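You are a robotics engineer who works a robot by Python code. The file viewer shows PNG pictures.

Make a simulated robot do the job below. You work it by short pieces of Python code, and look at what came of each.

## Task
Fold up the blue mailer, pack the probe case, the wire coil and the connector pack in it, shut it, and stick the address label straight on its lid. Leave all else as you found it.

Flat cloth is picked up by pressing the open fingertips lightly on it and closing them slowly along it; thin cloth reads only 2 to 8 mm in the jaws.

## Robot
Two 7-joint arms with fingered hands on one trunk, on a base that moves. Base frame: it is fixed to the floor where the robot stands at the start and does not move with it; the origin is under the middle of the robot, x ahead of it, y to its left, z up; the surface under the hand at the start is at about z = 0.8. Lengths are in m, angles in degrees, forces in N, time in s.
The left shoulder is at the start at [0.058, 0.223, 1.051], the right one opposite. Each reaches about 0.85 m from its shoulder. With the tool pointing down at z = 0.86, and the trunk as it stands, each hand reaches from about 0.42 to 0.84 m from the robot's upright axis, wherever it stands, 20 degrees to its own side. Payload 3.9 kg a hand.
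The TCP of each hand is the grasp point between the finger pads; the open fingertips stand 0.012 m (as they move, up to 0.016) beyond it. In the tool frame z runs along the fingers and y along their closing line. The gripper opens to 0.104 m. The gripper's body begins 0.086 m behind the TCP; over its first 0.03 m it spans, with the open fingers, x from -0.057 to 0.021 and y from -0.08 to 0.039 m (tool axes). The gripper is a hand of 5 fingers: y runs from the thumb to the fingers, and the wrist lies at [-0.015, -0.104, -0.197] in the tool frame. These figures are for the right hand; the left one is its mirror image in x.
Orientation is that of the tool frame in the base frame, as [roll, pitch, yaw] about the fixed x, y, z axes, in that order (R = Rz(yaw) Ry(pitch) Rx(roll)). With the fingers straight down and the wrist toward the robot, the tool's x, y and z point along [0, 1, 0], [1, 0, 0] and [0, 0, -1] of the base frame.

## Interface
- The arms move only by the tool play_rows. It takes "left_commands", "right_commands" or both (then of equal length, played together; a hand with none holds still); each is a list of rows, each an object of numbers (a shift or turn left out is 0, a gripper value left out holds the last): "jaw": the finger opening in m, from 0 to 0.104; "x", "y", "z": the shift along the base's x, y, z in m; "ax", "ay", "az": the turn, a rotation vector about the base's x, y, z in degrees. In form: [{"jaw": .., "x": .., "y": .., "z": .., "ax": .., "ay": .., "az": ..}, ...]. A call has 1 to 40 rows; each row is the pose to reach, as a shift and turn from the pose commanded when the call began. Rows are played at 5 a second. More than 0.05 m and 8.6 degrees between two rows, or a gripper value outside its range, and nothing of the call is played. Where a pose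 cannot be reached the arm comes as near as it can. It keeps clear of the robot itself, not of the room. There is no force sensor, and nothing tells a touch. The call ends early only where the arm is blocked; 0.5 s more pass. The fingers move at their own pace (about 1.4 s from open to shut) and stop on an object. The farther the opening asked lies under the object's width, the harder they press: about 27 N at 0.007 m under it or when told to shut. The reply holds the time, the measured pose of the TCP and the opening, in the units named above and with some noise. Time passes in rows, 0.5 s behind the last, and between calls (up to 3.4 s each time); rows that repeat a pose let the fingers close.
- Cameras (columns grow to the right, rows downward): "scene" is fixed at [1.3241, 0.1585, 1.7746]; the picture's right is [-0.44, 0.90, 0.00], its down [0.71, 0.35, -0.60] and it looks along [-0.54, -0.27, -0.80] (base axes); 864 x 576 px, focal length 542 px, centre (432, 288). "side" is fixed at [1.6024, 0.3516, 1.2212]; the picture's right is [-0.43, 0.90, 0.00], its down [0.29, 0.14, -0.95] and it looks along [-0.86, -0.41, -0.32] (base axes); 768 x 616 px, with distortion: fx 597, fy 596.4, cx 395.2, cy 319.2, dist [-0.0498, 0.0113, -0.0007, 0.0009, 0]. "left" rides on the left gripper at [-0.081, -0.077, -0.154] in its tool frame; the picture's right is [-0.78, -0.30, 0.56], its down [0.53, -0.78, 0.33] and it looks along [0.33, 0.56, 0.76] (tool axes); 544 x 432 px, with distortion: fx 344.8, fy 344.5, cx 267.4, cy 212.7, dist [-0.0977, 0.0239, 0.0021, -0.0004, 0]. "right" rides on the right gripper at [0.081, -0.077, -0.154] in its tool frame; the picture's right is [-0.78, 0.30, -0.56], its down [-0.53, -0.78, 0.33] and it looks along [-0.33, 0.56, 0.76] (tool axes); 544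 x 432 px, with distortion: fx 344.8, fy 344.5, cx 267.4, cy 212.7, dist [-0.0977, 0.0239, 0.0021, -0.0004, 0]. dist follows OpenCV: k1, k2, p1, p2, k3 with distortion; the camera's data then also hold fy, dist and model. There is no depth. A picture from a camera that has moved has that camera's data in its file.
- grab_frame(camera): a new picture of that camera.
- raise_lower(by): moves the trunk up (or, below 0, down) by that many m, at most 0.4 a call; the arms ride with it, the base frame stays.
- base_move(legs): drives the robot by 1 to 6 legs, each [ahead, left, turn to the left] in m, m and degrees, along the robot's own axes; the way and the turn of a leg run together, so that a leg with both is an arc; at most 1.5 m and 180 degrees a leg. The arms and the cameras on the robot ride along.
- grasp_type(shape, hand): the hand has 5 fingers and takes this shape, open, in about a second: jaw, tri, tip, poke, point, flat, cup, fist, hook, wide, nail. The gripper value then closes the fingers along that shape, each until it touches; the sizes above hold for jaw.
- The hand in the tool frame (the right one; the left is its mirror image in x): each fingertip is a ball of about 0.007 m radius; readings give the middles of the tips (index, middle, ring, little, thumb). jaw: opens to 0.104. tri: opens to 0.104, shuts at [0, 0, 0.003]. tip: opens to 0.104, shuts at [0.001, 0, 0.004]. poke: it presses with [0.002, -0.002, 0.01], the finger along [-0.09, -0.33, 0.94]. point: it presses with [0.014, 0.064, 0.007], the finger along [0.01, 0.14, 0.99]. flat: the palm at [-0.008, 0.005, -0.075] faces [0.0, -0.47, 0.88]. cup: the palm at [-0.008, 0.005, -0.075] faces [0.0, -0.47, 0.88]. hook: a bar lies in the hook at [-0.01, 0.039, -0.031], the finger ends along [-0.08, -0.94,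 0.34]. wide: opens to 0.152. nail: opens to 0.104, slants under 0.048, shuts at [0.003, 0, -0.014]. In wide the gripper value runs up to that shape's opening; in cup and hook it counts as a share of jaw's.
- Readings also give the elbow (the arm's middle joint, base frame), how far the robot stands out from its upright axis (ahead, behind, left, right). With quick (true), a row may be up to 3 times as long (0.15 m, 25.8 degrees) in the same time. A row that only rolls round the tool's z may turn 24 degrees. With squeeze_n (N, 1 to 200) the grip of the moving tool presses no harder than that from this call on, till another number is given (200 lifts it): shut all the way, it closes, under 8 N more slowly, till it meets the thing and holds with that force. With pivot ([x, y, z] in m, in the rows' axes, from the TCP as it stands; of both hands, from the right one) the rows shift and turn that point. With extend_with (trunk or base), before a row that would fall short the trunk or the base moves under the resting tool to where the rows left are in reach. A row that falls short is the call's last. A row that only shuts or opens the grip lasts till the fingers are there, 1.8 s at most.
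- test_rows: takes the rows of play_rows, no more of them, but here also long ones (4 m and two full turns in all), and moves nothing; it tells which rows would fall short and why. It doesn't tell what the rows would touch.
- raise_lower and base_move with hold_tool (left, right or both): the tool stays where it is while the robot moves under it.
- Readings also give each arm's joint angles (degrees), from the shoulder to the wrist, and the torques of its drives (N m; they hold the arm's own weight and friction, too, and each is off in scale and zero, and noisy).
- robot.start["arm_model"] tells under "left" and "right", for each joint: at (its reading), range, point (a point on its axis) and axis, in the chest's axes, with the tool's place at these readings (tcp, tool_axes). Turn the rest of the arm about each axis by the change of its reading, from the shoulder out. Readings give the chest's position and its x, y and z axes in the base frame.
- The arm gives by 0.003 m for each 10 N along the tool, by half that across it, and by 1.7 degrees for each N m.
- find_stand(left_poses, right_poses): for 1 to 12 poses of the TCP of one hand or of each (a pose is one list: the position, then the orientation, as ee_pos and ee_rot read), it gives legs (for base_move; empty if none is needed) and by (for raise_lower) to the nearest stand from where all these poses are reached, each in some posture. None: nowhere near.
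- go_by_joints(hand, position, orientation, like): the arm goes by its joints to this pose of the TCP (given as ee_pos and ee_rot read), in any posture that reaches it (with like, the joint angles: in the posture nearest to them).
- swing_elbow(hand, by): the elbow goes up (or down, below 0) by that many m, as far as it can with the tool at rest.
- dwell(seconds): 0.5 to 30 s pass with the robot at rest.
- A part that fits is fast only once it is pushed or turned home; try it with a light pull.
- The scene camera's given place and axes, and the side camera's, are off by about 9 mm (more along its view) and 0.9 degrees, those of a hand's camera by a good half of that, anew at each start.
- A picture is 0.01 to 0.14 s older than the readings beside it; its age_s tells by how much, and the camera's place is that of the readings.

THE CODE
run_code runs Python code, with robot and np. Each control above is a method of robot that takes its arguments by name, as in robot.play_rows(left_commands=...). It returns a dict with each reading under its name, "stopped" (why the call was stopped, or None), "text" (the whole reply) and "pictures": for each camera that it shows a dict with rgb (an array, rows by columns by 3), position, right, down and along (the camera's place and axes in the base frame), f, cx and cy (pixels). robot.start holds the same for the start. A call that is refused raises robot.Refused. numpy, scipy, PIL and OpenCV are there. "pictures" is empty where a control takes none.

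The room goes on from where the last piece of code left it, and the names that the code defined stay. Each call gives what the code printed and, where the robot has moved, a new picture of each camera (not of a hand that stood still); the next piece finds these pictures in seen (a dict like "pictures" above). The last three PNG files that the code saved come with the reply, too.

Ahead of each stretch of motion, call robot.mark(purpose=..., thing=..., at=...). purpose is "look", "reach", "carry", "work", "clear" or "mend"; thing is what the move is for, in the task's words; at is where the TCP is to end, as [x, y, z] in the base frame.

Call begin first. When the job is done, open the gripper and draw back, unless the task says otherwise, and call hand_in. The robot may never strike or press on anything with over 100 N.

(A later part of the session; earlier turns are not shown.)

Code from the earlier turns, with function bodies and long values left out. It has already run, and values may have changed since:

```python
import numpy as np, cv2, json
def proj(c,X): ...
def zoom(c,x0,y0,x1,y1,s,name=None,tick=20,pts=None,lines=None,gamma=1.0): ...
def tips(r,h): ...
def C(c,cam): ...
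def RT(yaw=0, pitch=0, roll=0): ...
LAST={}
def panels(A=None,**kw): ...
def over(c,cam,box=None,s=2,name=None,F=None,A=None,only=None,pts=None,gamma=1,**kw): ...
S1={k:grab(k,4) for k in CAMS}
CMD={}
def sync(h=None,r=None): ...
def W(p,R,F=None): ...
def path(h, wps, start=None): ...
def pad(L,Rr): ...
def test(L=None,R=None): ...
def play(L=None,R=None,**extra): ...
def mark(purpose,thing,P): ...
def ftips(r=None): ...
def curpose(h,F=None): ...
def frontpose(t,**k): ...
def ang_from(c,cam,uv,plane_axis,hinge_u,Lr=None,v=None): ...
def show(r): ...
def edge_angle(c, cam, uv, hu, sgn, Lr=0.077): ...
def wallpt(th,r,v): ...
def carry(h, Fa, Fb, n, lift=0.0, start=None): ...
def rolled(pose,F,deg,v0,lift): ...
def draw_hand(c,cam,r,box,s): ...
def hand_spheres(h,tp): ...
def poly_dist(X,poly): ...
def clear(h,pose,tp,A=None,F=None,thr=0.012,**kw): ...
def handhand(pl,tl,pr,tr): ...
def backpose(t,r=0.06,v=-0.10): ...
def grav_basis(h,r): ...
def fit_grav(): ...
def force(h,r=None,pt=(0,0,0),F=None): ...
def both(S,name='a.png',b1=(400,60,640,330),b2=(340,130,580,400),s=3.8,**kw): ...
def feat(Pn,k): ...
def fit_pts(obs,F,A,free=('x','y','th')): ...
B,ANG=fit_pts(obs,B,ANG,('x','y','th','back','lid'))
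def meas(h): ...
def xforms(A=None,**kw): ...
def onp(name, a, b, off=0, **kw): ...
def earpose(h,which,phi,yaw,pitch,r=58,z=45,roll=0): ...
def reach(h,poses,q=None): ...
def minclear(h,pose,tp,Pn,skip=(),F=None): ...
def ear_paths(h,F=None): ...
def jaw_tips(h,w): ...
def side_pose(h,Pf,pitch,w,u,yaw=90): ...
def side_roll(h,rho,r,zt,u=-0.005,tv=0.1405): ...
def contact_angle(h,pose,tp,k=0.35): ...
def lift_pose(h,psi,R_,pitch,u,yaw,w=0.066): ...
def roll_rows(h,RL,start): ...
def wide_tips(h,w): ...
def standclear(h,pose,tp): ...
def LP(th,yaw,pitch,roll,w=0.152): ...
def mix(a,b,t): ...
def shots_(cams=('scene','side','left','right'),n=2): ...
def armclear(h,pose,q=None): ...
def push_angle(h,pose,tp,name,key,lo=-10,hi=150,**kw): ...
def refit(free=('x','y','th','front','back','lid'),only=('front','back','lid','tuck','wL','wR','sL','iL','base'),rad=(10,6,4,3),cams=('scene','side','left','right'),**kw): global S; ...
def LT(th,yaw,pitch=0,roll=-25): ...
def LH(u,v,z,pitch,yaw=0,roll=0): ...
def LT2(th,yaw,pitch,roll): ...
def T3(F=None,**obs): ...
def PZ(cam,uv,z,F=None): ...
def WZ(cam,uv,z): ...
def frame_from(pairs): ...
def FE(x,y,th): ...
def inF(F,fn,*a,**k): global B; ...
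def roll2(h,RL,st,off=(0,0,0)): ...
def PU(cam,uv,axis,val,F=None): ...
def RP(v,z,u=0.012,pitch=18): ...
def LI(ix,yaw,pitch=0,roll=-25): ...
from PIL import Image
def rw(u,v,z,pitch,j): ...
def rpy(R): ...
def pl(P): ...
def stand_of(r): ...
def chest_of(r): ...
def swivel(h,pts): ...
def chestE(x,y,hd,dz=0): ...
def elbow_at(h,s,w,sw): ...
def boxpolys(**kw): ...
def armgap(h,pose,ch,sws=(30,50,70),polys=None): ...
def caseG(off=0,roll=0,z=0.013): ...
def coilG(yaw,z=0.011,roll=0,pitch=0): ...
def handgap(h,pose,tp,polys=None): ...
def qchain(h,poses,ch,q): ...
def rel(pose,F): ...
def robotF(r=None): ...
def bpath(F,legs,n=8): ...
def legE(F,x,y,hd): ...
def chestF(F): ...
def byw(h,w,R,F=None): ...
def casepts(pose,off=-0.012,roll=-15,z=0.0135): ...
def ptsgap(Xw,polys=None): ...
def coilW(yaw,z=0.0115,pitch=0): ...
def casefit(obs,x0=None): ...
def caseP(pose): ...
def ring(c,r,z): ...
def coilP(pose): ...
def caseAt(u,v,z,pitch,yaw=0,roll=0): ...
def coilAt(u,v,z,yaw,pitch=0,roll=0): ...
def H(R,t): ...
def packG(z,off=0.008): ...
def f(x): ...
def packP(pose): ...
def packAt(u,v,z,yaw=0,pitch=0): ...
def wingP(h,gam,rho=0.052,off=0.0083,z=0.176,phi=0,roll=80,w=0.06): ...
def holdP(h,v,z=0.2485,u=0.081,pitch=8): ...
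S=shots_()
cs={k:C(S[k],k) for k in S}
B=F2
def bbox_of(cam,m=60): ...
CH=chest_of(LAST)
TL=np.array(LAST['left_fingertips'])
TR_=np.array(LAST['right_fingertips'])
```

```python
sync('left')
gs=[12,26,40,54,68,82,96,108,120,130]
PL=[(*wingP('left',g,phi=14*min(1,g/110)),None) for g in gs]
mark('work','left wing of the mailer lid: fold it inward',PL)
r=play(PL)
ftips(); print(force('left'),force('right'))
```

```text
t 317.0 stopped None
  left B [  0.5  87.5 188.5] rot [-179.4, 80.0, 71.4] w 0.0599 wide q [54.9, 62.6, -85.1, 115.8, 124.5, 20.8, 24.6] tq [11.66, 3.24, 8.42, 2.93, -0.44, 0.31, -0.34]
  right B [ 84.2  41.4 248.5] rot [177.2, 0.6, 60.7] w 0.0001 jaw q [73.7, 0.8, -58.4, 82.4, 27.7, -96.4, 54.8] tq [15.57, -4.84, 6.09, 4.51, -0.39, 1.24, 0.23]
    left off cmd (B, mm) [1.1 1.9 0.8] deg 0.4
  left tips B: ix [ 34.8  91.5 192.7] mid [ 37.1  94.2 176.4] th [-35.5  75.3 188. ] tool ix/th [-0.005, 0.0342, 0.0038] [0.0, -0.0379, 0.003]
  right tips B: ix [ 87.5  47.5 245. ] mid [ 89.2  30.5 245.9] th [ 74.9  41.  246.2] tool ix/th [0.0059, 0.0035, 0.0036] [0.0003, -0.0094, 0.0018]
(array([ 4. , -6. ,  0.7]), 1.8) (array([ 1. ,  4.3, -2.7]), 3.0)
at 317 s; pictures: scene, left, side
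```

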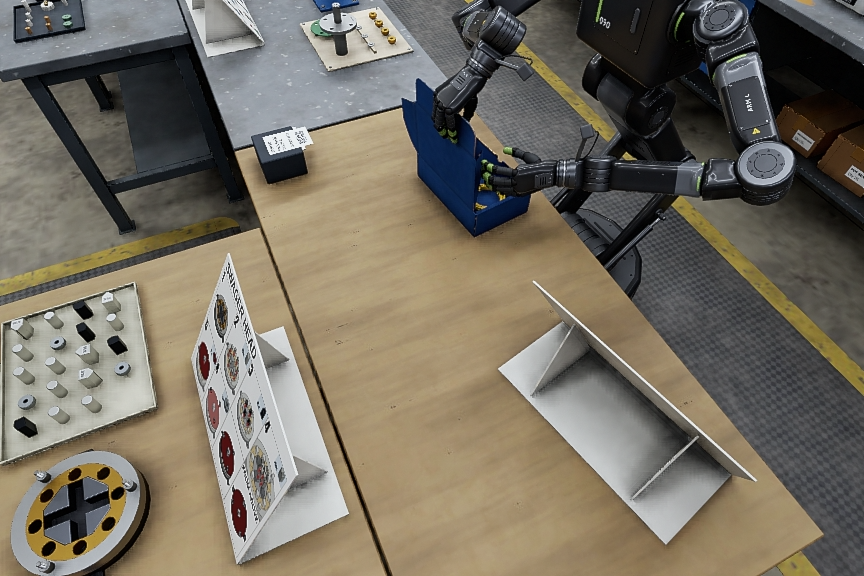

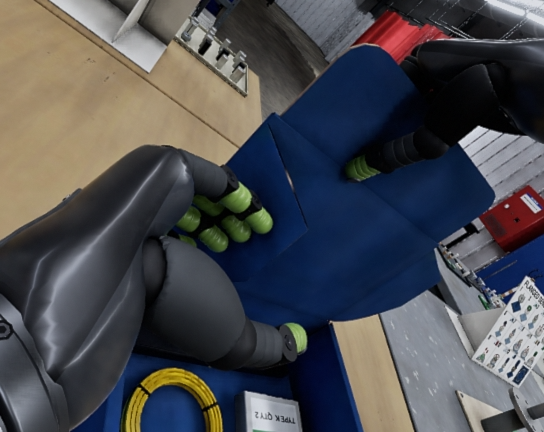

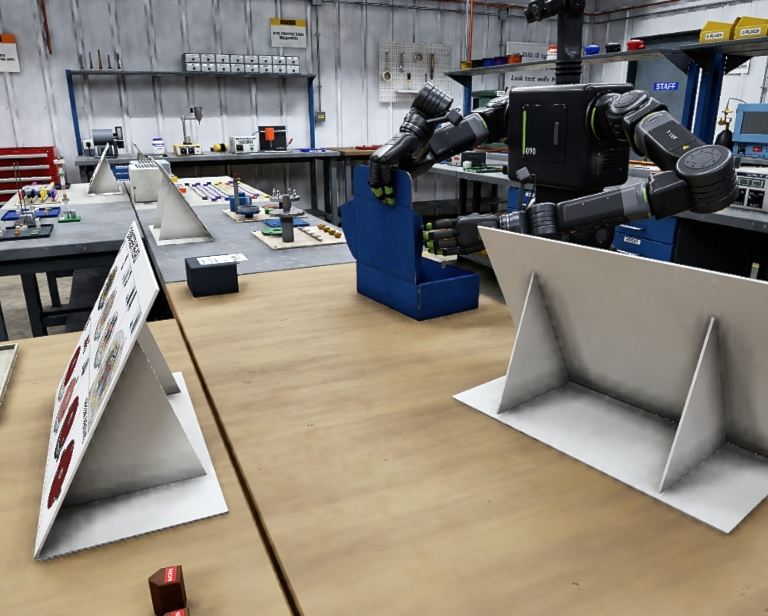

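```python
shots_(); cs={k:C(S[k],k) for k in S}
F2,A2=refit(free=('x','y','th','lid','tuck','wL','wR'),only=('sL','sR','back','lid','wL','wR','tuck','front'),wL=128)
ONLY=('sL','sR','back','lid','wL','wR','tuck','front')
over(S['left'],'left',None,2,'c.png',only=ONLY,F=F2,A=A2,gamma=0.7)
over(S['scene'],'scene',(360,30,600,270),4,'a.png',only=ONLY,F=F2,A=A2,gamma=0.7)
over(S['right'],'right',None,2,'b.png',only=ONLY,F=F2,A=A2,gamma=0.7)
```

```text
fit {'x': np.float64(0.3551), 'y': np.float64(-0.2036), 'th': np.float64(-30.6983), 'lid': np.float64(-2.3015), 'tuck': np.float64(-2.4796), 'wL': np.float64(130.4873), 'wR': np.float64(0.6889)} n 356 med 0.53
E [ 0.1727 -0.0631] 7.7 shift in B [-5.  -6.2] 2.8
at 317 s; pictures: c.png, a.png, b.png
```

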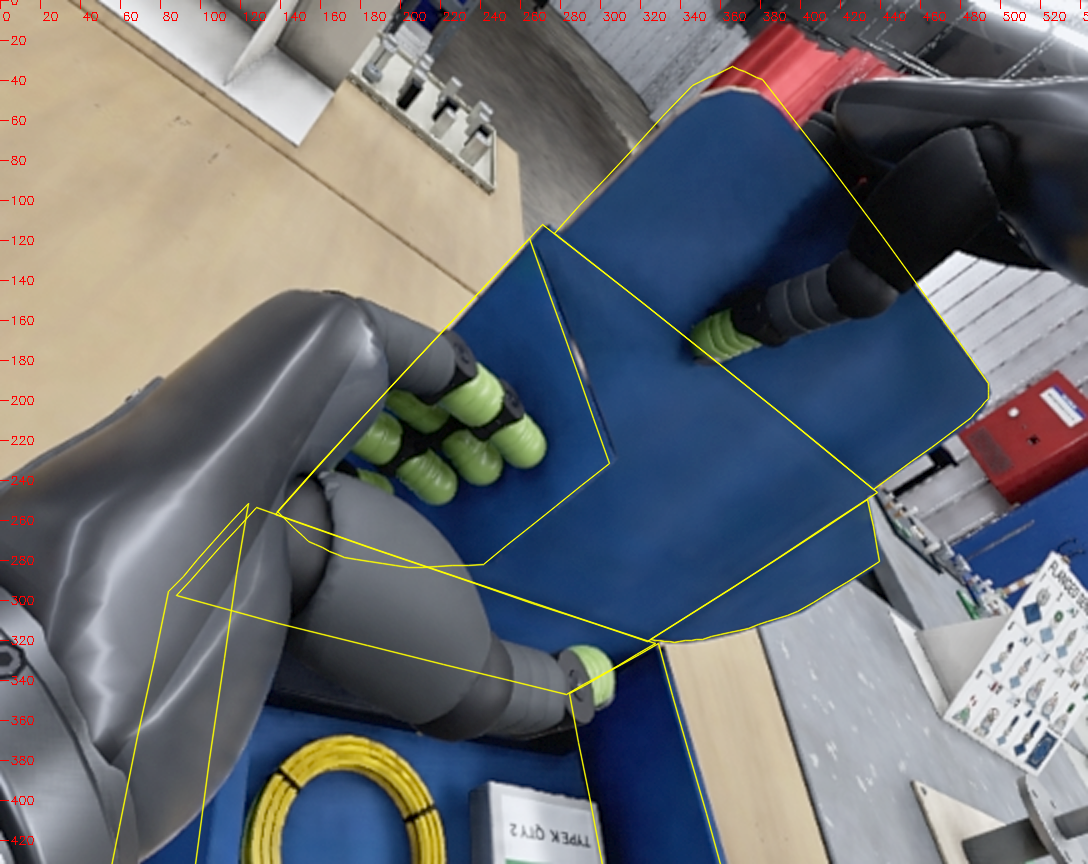

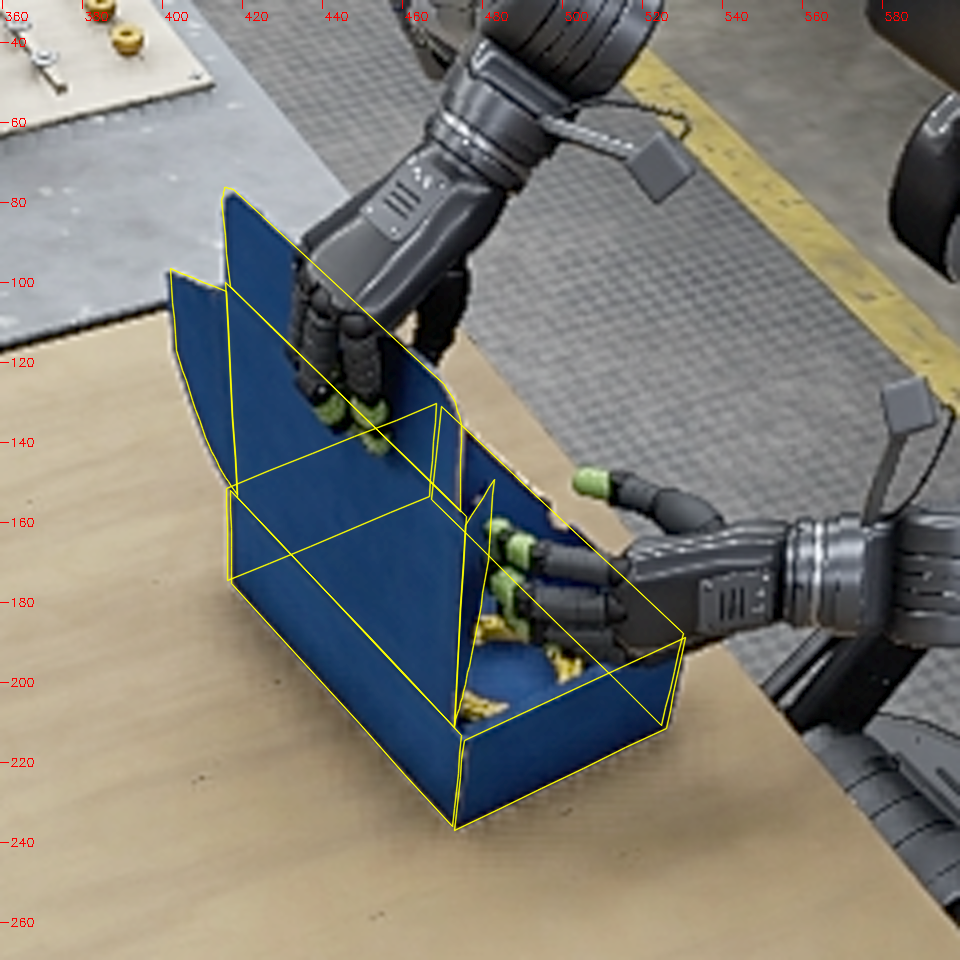

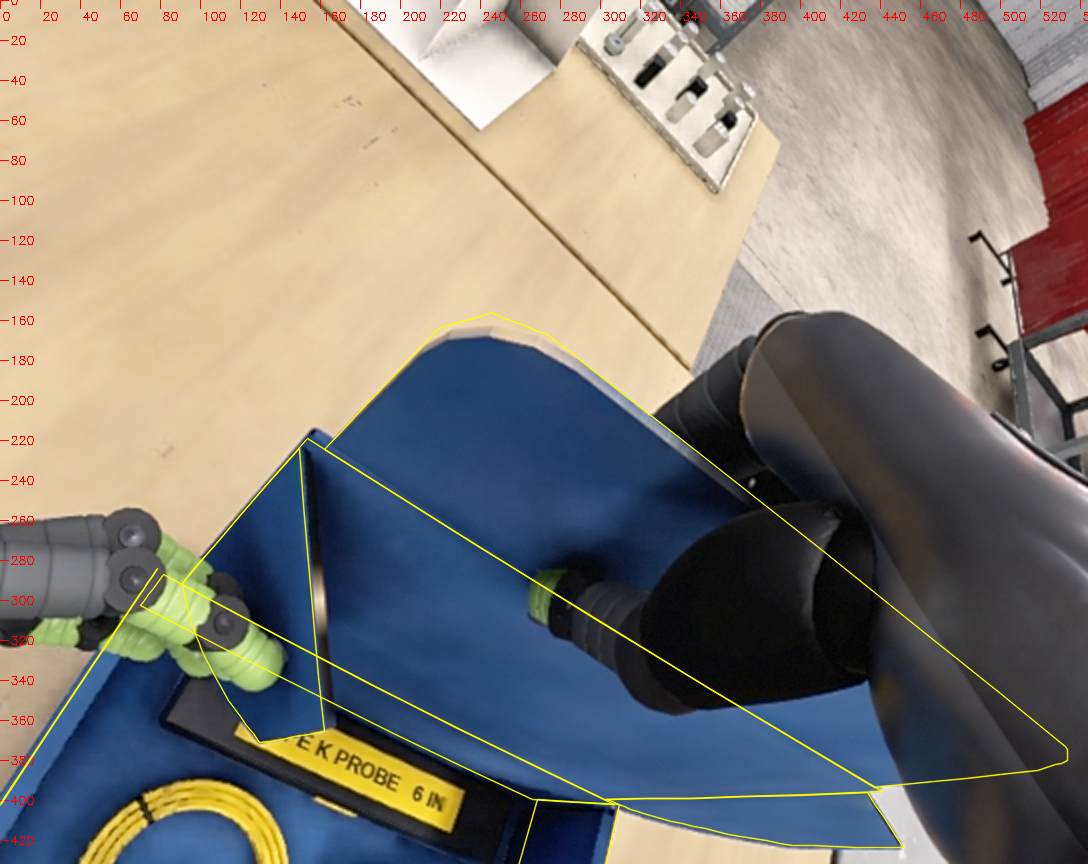

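```python
B=F2; ANG.update(lid=-2.3,tuck=-2.5)
print(push_angle('left',meas('left'),np.array(LAST['left_fingertips']),'wL','wL',hi=170))
c0=CMD['left']
def dW(h,g,g0,ph): 
    return wingP(h,g,phi=ph)[0]-wingP(h,g0,phi=ph)[0]
PL=[(c0[0]+dW('left',g,131,14),c0[1],None) for g in (137,142,142,142,128,110,92,76,70)]
mark('work','left wing of the mailer lid: overfold it so that it rests square',PL)
r=play(PL)
ftips()
shots_(); cs={k:C(S[k],k) for k in S}
F2,A2=refit(free=('x','y','th','lid','tuck','wL','wR'),only=ONLY,wL=88)
over(S['left'],'left',None,2,'c.png',only=ONLY,F=F2,A=A2,gamma=0.7)
over(S['right'],'right',None,2,'b.png',only=ONLY,F=F2,A=A2,gamma=0.7)
```

```text
(np.float64(131.0), 'midT', array([ 47.,  98., 176.]))
t 320.1 stopped None
  left B [  7.6 143.7 189.4] rot [-179.3, 80.0, 71.1] w 0.0617 wide q [40.9, 68.3, -68.5, 114.1, 101.7, 12.1, 45.8] tq [8.86, 7.86, 8.44, 2.56, -0.25, 0.82, -0.23]
  right B [ 91.6  44.6 248.2] rot [177.1, 0.4, 60.6] w 0.0001 jaw q [73.7, 0.6, -58.4, 82.5, 27.6, -96.4, 55.1] tq [15.87, -2.35, 6.33, 3.72, -0.76, 0.63, 0.09]
    left off cmd (B, mm) [ 0.1 -1.2  1.7] deg 0.1
  left tips B: ix [ 45.1 145.9 194.2] mid [ 44.5 148.4 177.3] th [-29.  133.5 189. ] tool ix/th [-0.0057, 0.0372, 0.0042] [0.0, -0.0379, 0.003]
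  right tips B: ix [ 93.7  51.9 243.9] mid [ 96.   33.5 245.6] th [ 83.8  45.6 245.6] tool ix/th [0.0073, 0.0021, 0.0044] [0.0012, -0.0079, 0.0022]
fit {'x': np.float64(0.3617), 'y': np.float64(-0.2025), 'th': np.float64(-32.1539), 'lid': np.float64(-0.2094), 'tuck': np.float64(-1.7771), 'wL': np.float64(92.8402), 'wR': np.float64(0.0451)} n 354 med 0.45
E [ 0.1772 -0.0581] 6.2 shift in B [5.1 4.4] -1.5
at 320 s; pictures: scene, left, side, c.png, b.png
```

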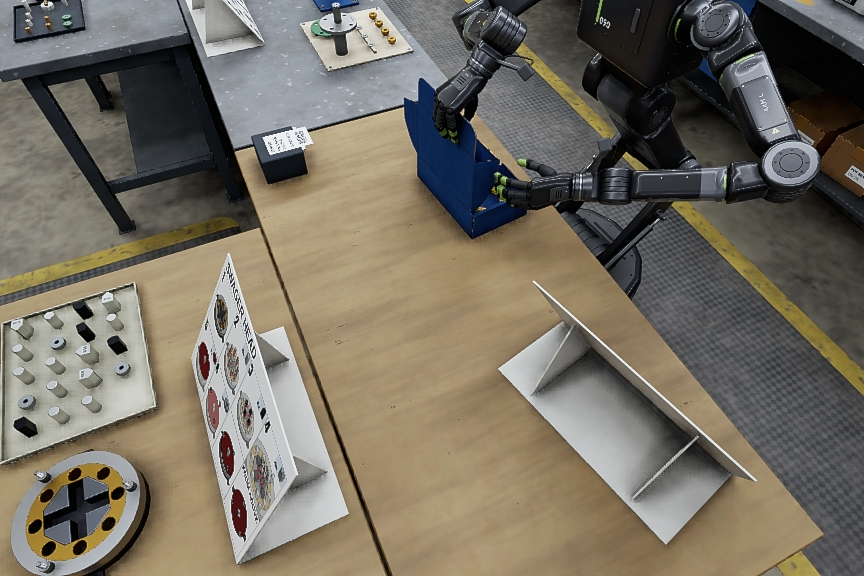

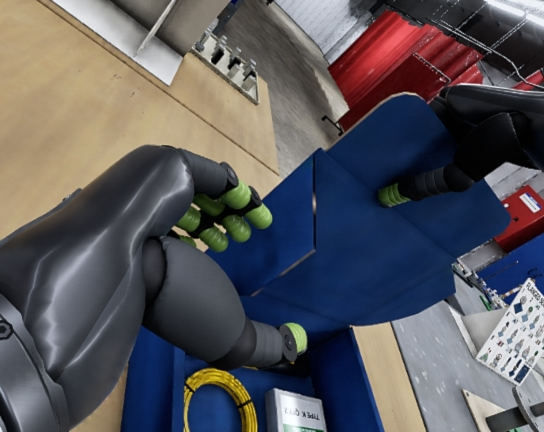

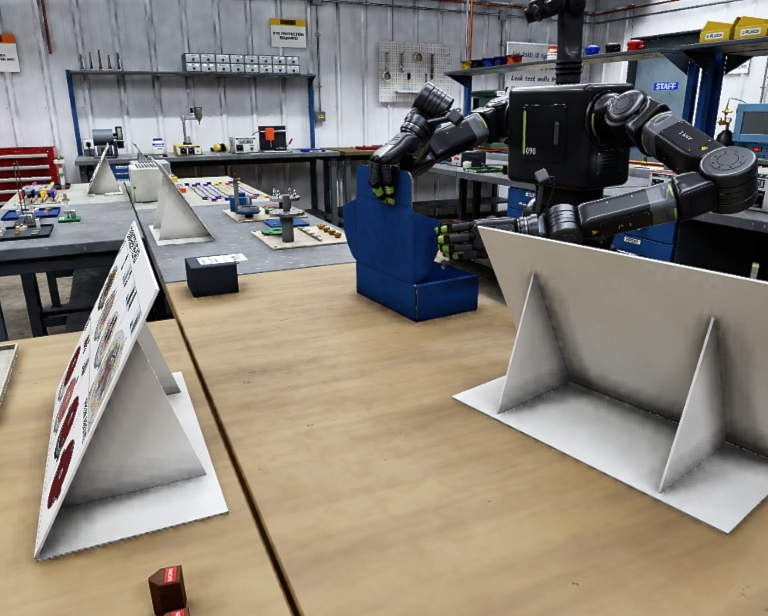

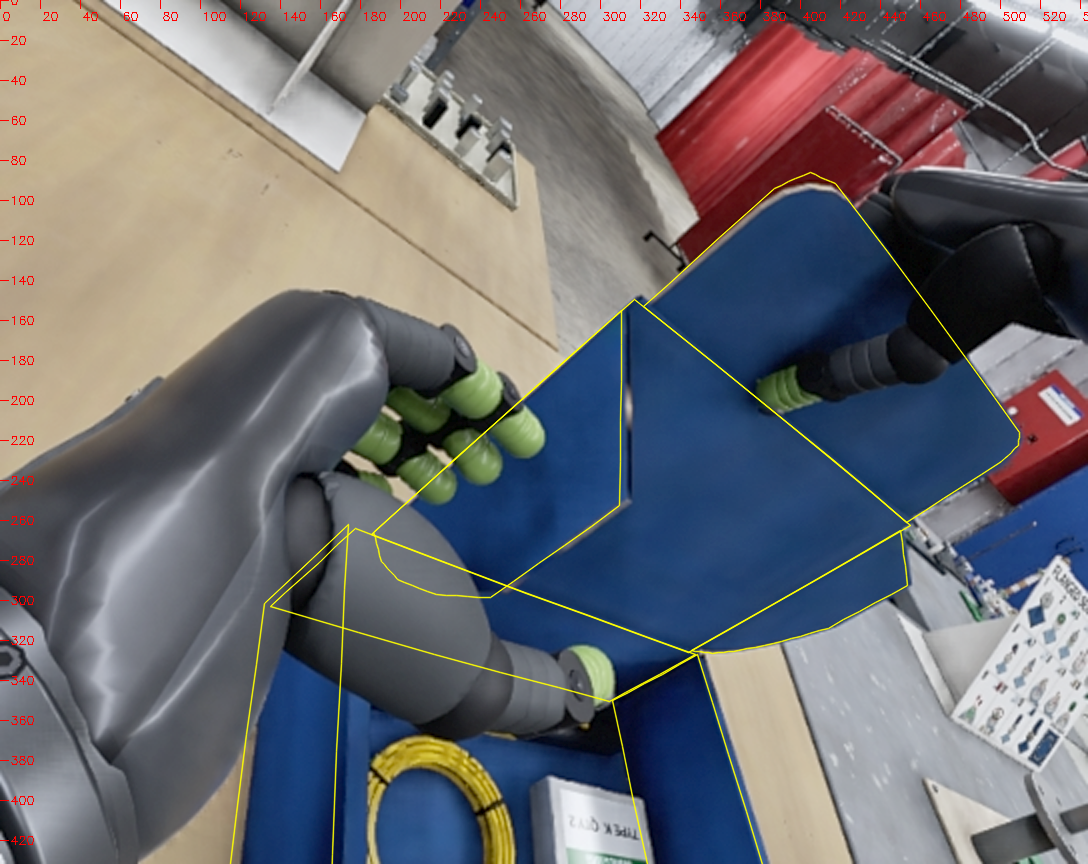

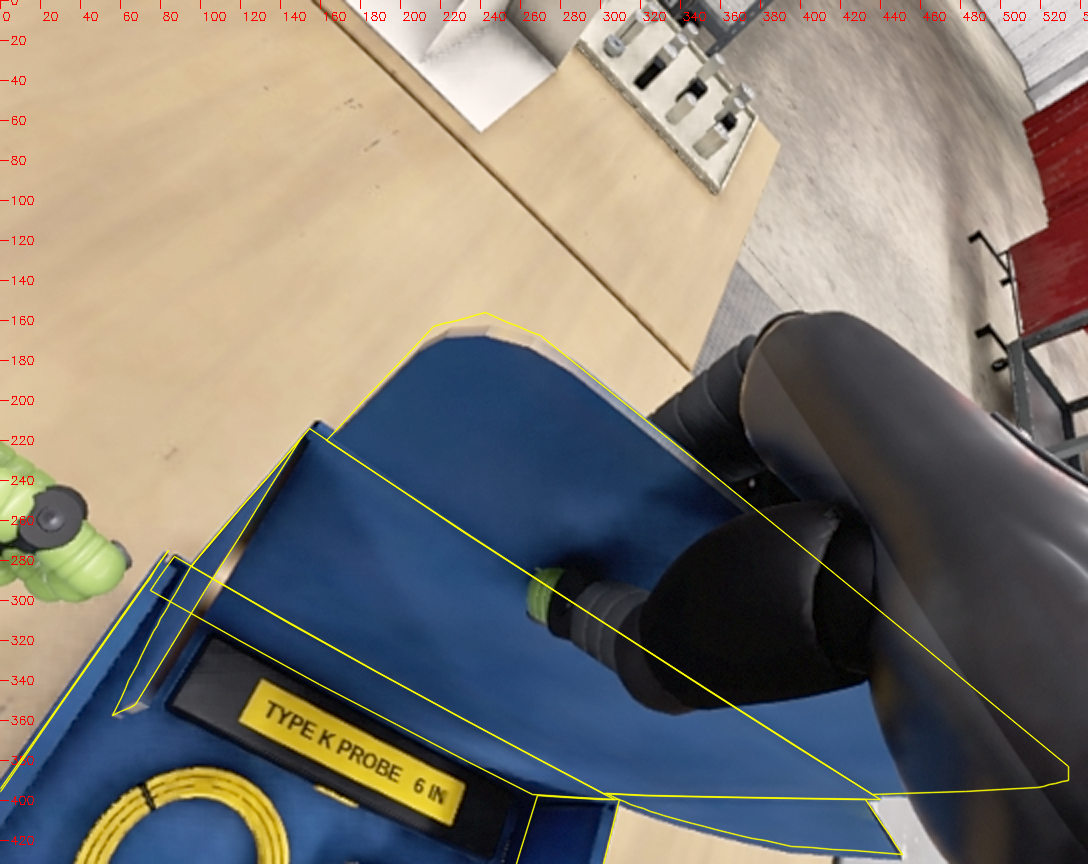

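```python
import os,glob
B=F2; ANG.update(lid=0,tuck=-1.8,wL=94)
print(os.getcwd()); print([(f,os.path.getsize(f)) for f in sorted(glob.glob('*.png'),key=os.path.getmtime)])
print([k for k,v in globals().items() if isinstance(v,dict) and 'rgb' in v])
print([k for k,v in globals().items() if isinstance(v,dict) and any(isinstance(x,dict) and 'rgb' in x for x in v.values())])
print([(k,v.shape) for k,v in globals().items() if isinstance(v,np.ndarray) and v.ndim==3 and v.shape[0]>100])
```

```text
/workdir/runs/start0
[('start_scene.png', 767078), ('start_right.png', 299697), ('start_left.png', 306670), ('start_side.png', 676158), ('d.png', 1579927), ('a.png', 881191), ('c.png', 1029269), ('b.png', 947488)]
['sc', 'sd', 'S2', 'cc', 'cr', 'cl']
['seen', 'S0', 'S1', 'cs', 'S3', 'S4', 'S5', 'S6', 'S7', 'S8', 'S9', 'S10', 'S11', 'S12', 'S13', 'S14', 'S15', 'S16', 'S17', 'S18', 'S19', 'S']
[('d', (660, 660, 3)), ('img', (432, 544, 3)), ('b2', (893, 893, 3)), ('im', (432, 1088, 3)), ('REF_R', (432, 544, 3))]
at 320 s; pictures: none, as the robot has not moved
```

```python
ims=[]
for nm in ['S0','S1','S3','S4','S5','S6']:
    d_=globals()[nm]
    if 'left' in d_: ims.append(cv2.resize(d_['left']['rgb'],(408,324)))
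print(len(ims))
while len(ims)<6: ims.append(np.zeros_like(ims[0]))
Image.fromarray(np.vstack([np.hstack(ims[:3]),np.hstack(ims[3:6])])).save('a.png')
```

```text
6
at 320 s; pictures: a.png
```

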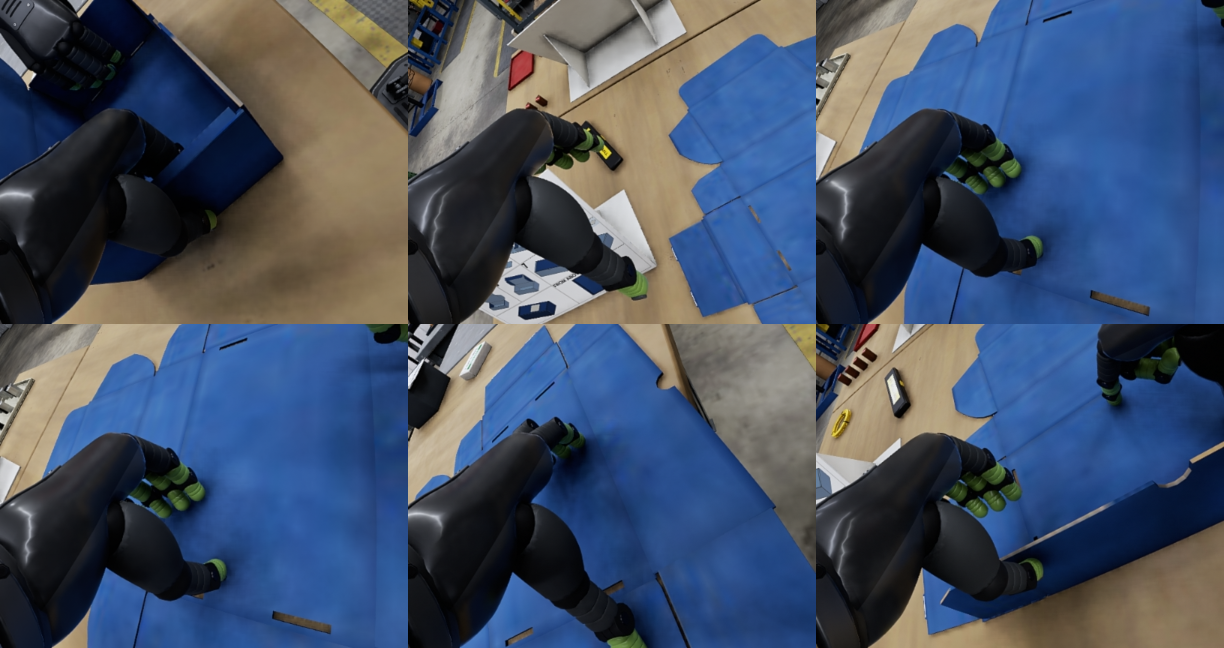

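View /workdir/runs/start0/start_left.png

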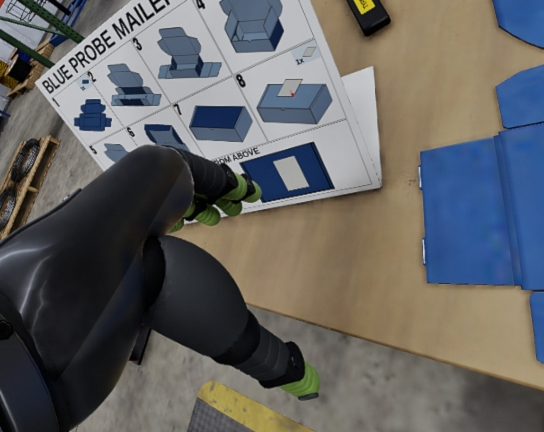

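```python
im0=np.array(Image.open('start_left.png').convert('RGB'))
zoom(im0,30,0,390,230,3,'a.png',tick=0)
zoom(S1['left'],90,290,330,432,5,'b.png',tick=0)
```

```text
at 320 s; pictures: a.png, b.png
```

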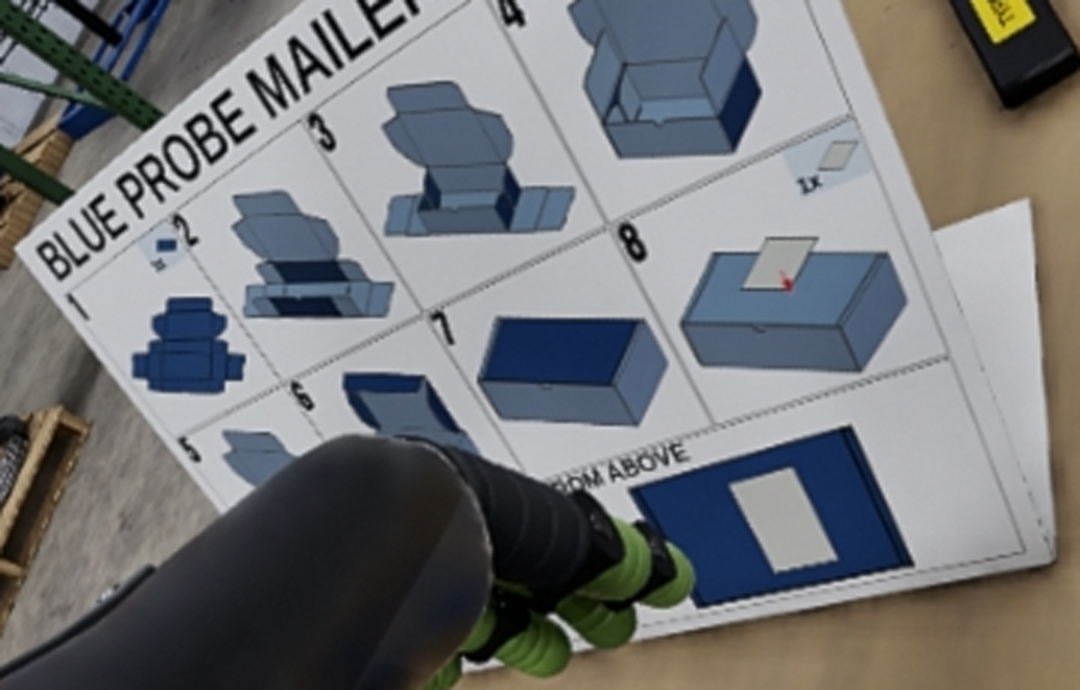

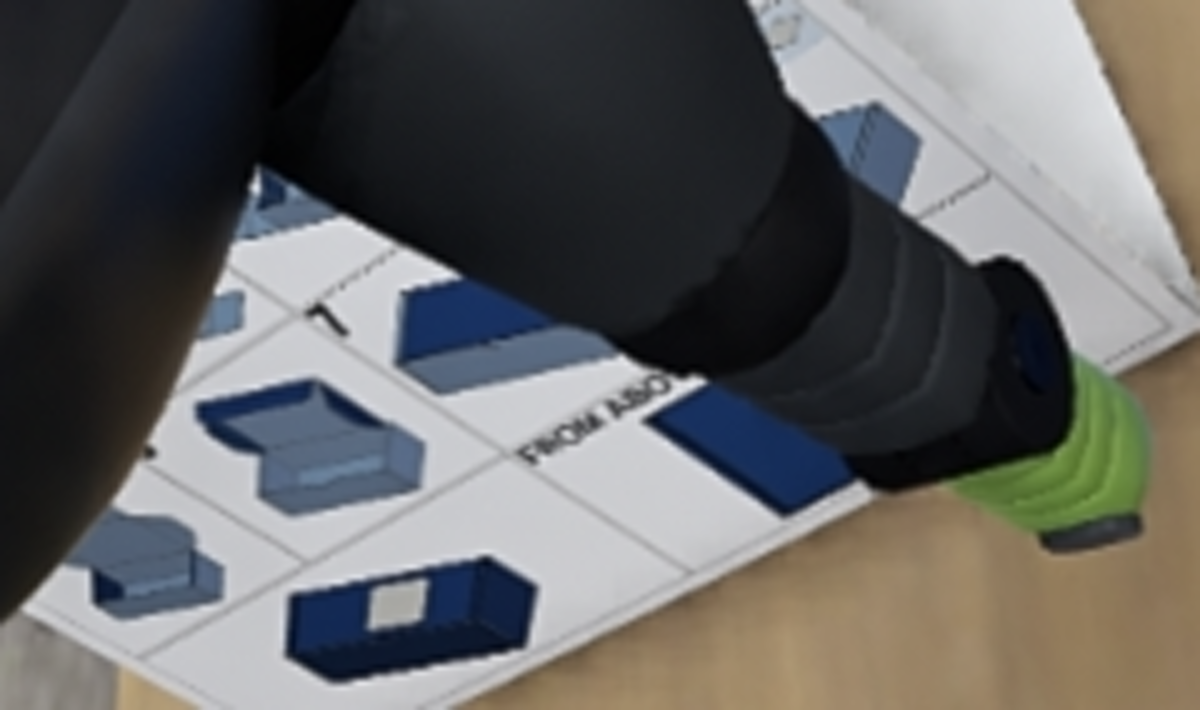

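```python
sync('left'); CH=chest_of(LAST)
for h in ('left','right'): print(h,np.round(curpose(h)[0]*1000,1))
wl=[(W([0.030,0.165,0.235],RT(9,0,-64)),None,0.03),
    (W([0.080,0.165,0.275],RT(0,2,-40)),None,0.03),
    (W([0.084,0.085,0.282],RT(-2,3,-14)),None,0.035),
    (W([0.084,-0.005,0.268],RT(-3,3,0)),None,0.035),
    (W([0.082,-0.042,0.2505],RT(-3.5,3,0)),None,0.02)]
PL=path('left',wl)
c0=CMD['right']
wr=[(W([0.084,-0.02,0.272],RT(2,3,4)),0.06,0.03),
    (W([0.083,-0.12,0.278],RT(0,2,28)),0.06,0.035),
    (W([0.076,-0.182,0.240],RT(0,0,58)),0.06,0.03),
    (wingP('right',0,rho=0.053,off=0.022),0.06,0.025)]
PR=[(c0[0],c0[1],0.06)]*4+path('right',wr)
print(len(PL),len(PR))
PL=[(*CMD['left'],None)]*0+PL
PLp,PRp=pad(PL,PR)
tl=jaw_tips('left',0.06); tr=jaw_tips('right',0.06)
ql,_=qchain('left',[p[:2] for p in PLp],CH,np.array(LAST['left_joint angles']))
qr,_=qchain('right',[p[:2] for p in PRp],CH,np.array(LAST['right_joint angles']))
for i,(a,b) in enumerate(zip(PLp,PRp)):
    print(i,np.round(B.l(a[0])*1000),ql[i],clear('left',a,tl,thr=0.010),'||',np.round(B.l(b[0])*1000),qr[i],clear('right',b,tr,thr=0.010),'||',handhand(a,tl,b,tr))
test(PL,PR)
```

```text
left [ -1.  139.4 189.4]
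right [ 86.1  40.3 250.5]
17 19
0 [  9. 148. 205.] (0, 29, 98)  || [ 86.  40. 250.] (0, 25, 69) tuck:palm:9 || LixT-RthT:102
1 [ 20. 156. 220.] (0, 29, 105)  || [ 86.  40. 250.] (0, 30, 79) tuck:palm:9 || LixT-RthT:106
2 [ 30. 165. 235.] (0, 14, 111)  || [ 86.  40. 250.] (0, 32, 86) tuck:palm:9 || Lcam-Rcam:105
3 [ 42. 165. 245.] (0, 3, 117)  || [ 86.  40. 250.] (0, 32, 90) tuck:palm:9 || Lcam-Rcam:85
4 [ 55. 165. 255.] (1, 0, 121)  || [ 85.  20. 258.] (0, 36, 91)  || Lcam-Rcam:90
5 [ 68. 165. 265.] (0, 34, 101)  || [ 85.   0. 265.] (0, 38, 92)  || Lcam-Rcam:96
6 [ 80. 165. 275.] (0, 42, 92)  || [ 84. -20. 272.] (0, 40, 91)  || Lcam-Rcam:104
7 [ 81. 145. 277.] (0, 41, 89)  || [ 84. -45. 274.] (0, 44, 88)  || Lcam-Rcam:105
8 [ 82. 125. 278.] (0, 41, 87)  || [ 83. -70. 275.] (0, 46, 85)  || Lcam-Rcam:108
9 [ 83. 105. 280.] (0, 41, 86)  || [ 83. -95. 276.] (0, 44, 83)  || Lcam-Rcam:111
10 [ 84.  85. 282.] (0, 43, 87)  || [  83. -120.  278.] (0, 44, 81)  || Lcam-Rcam:115
11 [ 84.  55. 277.] (0, 42, 88)  || [  82. -132.  270.] (0, 44, 79)  || Lcam-Rcam:103
12 [ 84.  25. 273.] (0, 39, 91)  || [  80. -145.  263.] (0, 44, 79)  || Lcam-Rcam:92
13 [ 84.  -5. 268.] (0, 36, 94)  || [  79. -157.  255.] (0, 46, 78)  || Lcam-Rcam:81
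14 [ 83. -17. 262.] (0, 37, 95)  || [  77. -170.  248.] (0, 48, 77)  || Lcam-Rcam:100
15 [ 83. -30. 256.] (0, 37, 95)  || [  76. -182.  240.] (0, 50, 75)  || Lcam-Rcam:119
16 [ 82. -42. 250.] (0, 36, 95) tuck:palm:8 || [  73. -180.  223.] (0, 52, 69)  || LixT-RixT:111
17 [ 82. -42. 250.] (0, 36, 95) tuck:palm:8 || [  69. -177.  205.] (0, 53, 59)  || LixT-RixT:114
18 [ 82. -42. 250.] (0, 36, 95) tuck:palm:8 || [  66. -175.  188.] (0, 54, 45)  || LixT-RixT:119
test 19 rows: every row is in reach
left fingertips at the last pose, as now bent (base frame): [[0.437, -0.308, 1.048], [0.447, -0.294, 1.048], [0.457, -0.282, 1.052], [0.466, -0.269, 1.065], [0.379, -0.26, 1.044]]
right fingertips at the last pose, as now bent (base frame): [[0.33, -0.383, 0.993], [0.329, -0.387, 0.975], [0.325, -0.391, 0.959], [0.316, -0.403, 0.946], [0.319, -0.379, 0.987]]
at 320 s; pictures: scene, side
```

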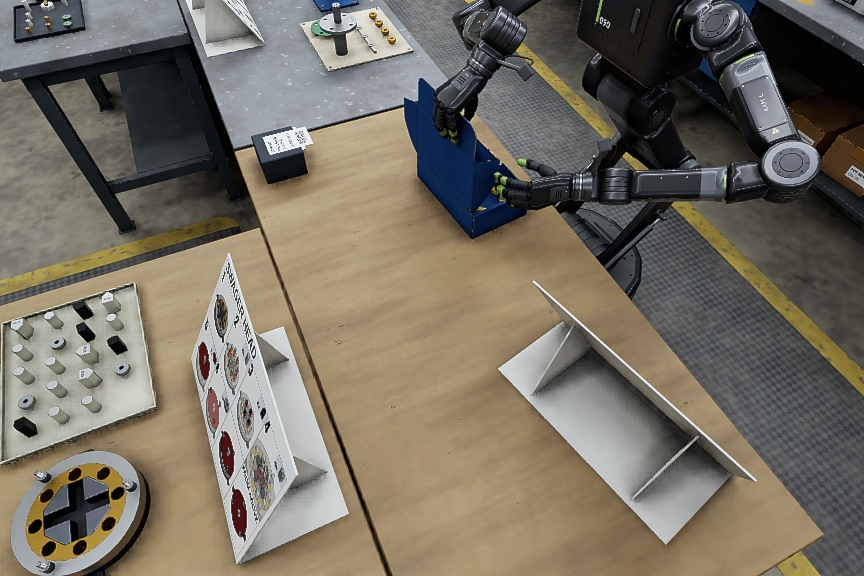

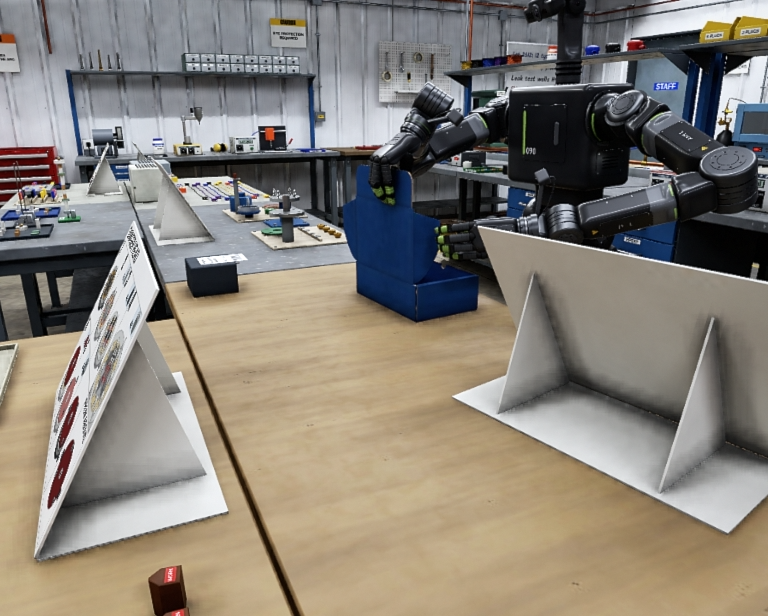

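```python
PL2=[(p[0],p[1],(0.04 if i>=13 else None)) for i,p in enumerate(PL)]+[(PL[-1][0],PL[-1][1],0.04),(PL[-1][0],PL[-1][1],0.0),(PL[-1][0],PL[-1][1],0.0),(PL[-1][0],PL[-1][1],0.0)]
mark('reach','mailer lid: left hand takes over the hold, right hand goes behind the right wing',PR)
r=play(PL2,PR,squeeze_n=200)
ftips(); print(force('left'),force('right'))
shots_(); cs={k:C(S[k],k) for k in S}
F2,A2=refit(free=('x','y','th','lid','tuck','wL','wR'),only=ONLY)
over(S['left'],'left',None,2,'c.png',only=ONLY,F=F2,A=A2,gamma=0.7)
over(S['right'],'right',None,2,'b.png',only=ONLY,F=F2,A=A2,gamma=0.7)
```

```text
t 325.6 stopped None
  left B [ 84.9 -44.1 249.3] rot [177.3, -0.3, 54.4] w 0.0005 wide q [117.6, 9.3, -118.3, 88.6, 73.5, -58.5, 85.9] tq [17.54, 1.91, 7.27, -4.04, -0.73, -0.13, -0.21]
  right B [  65.9 -174.2  185.5] rot [-178.3, -79.6, 56.3] w 0.0593 jaw q [24.1, 24.3, -4.9, 86.0, 93.6, -55.9, 18.9] tq [10.64, 6.88, 3.84, 7.42, 0.93, 0.7, 0.02]
    left off cmd (B, mm) [ 2.9 -2.1 -1.2] deg 0.4
    right off cmd (B, mm) [ 0.   0.6 -2.2] deg 0.5
  left tips B: ix [ 88.7 -50.  245.3] mid [ 90.9 -33.2 246.8] th [ 75.8 -43.2 246. ] tool ix/th [-0.0057, 0.004, 0.0042] [0.0004, -0.0093, 0.0029]
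  right tips B: ix [ 103.2 -168.7  190.2] mid [ 103.7 -172.4  173.8] th [  28.6 -170.9  185.3] tool ix/th [0.0058, 0.0373, 0.0044] [0.0002, -0.0373, 0.0034]
(array([ 0.5,  0.2, -1.1]), 0.8) (array([-0.2, -0.1,  1.1]), 3.3)
fit {'x': np.float64(0.3616), 'y': np.float64(-0.2019), 'th': np.float64(-31.9685), 'lid': np.float64(-1.0225), 'tuck': np.float64(2.3139), 'wL': np.float64(92.8053), 'wR': np.float64(0.5519)} n 304 med 0.44
E [ 0.1768 -0.0577] 6.4 shift in B [-0.3  0.4] 0.2
at 326 s; pictures: scene, right, left, side, c.png, b.png
```

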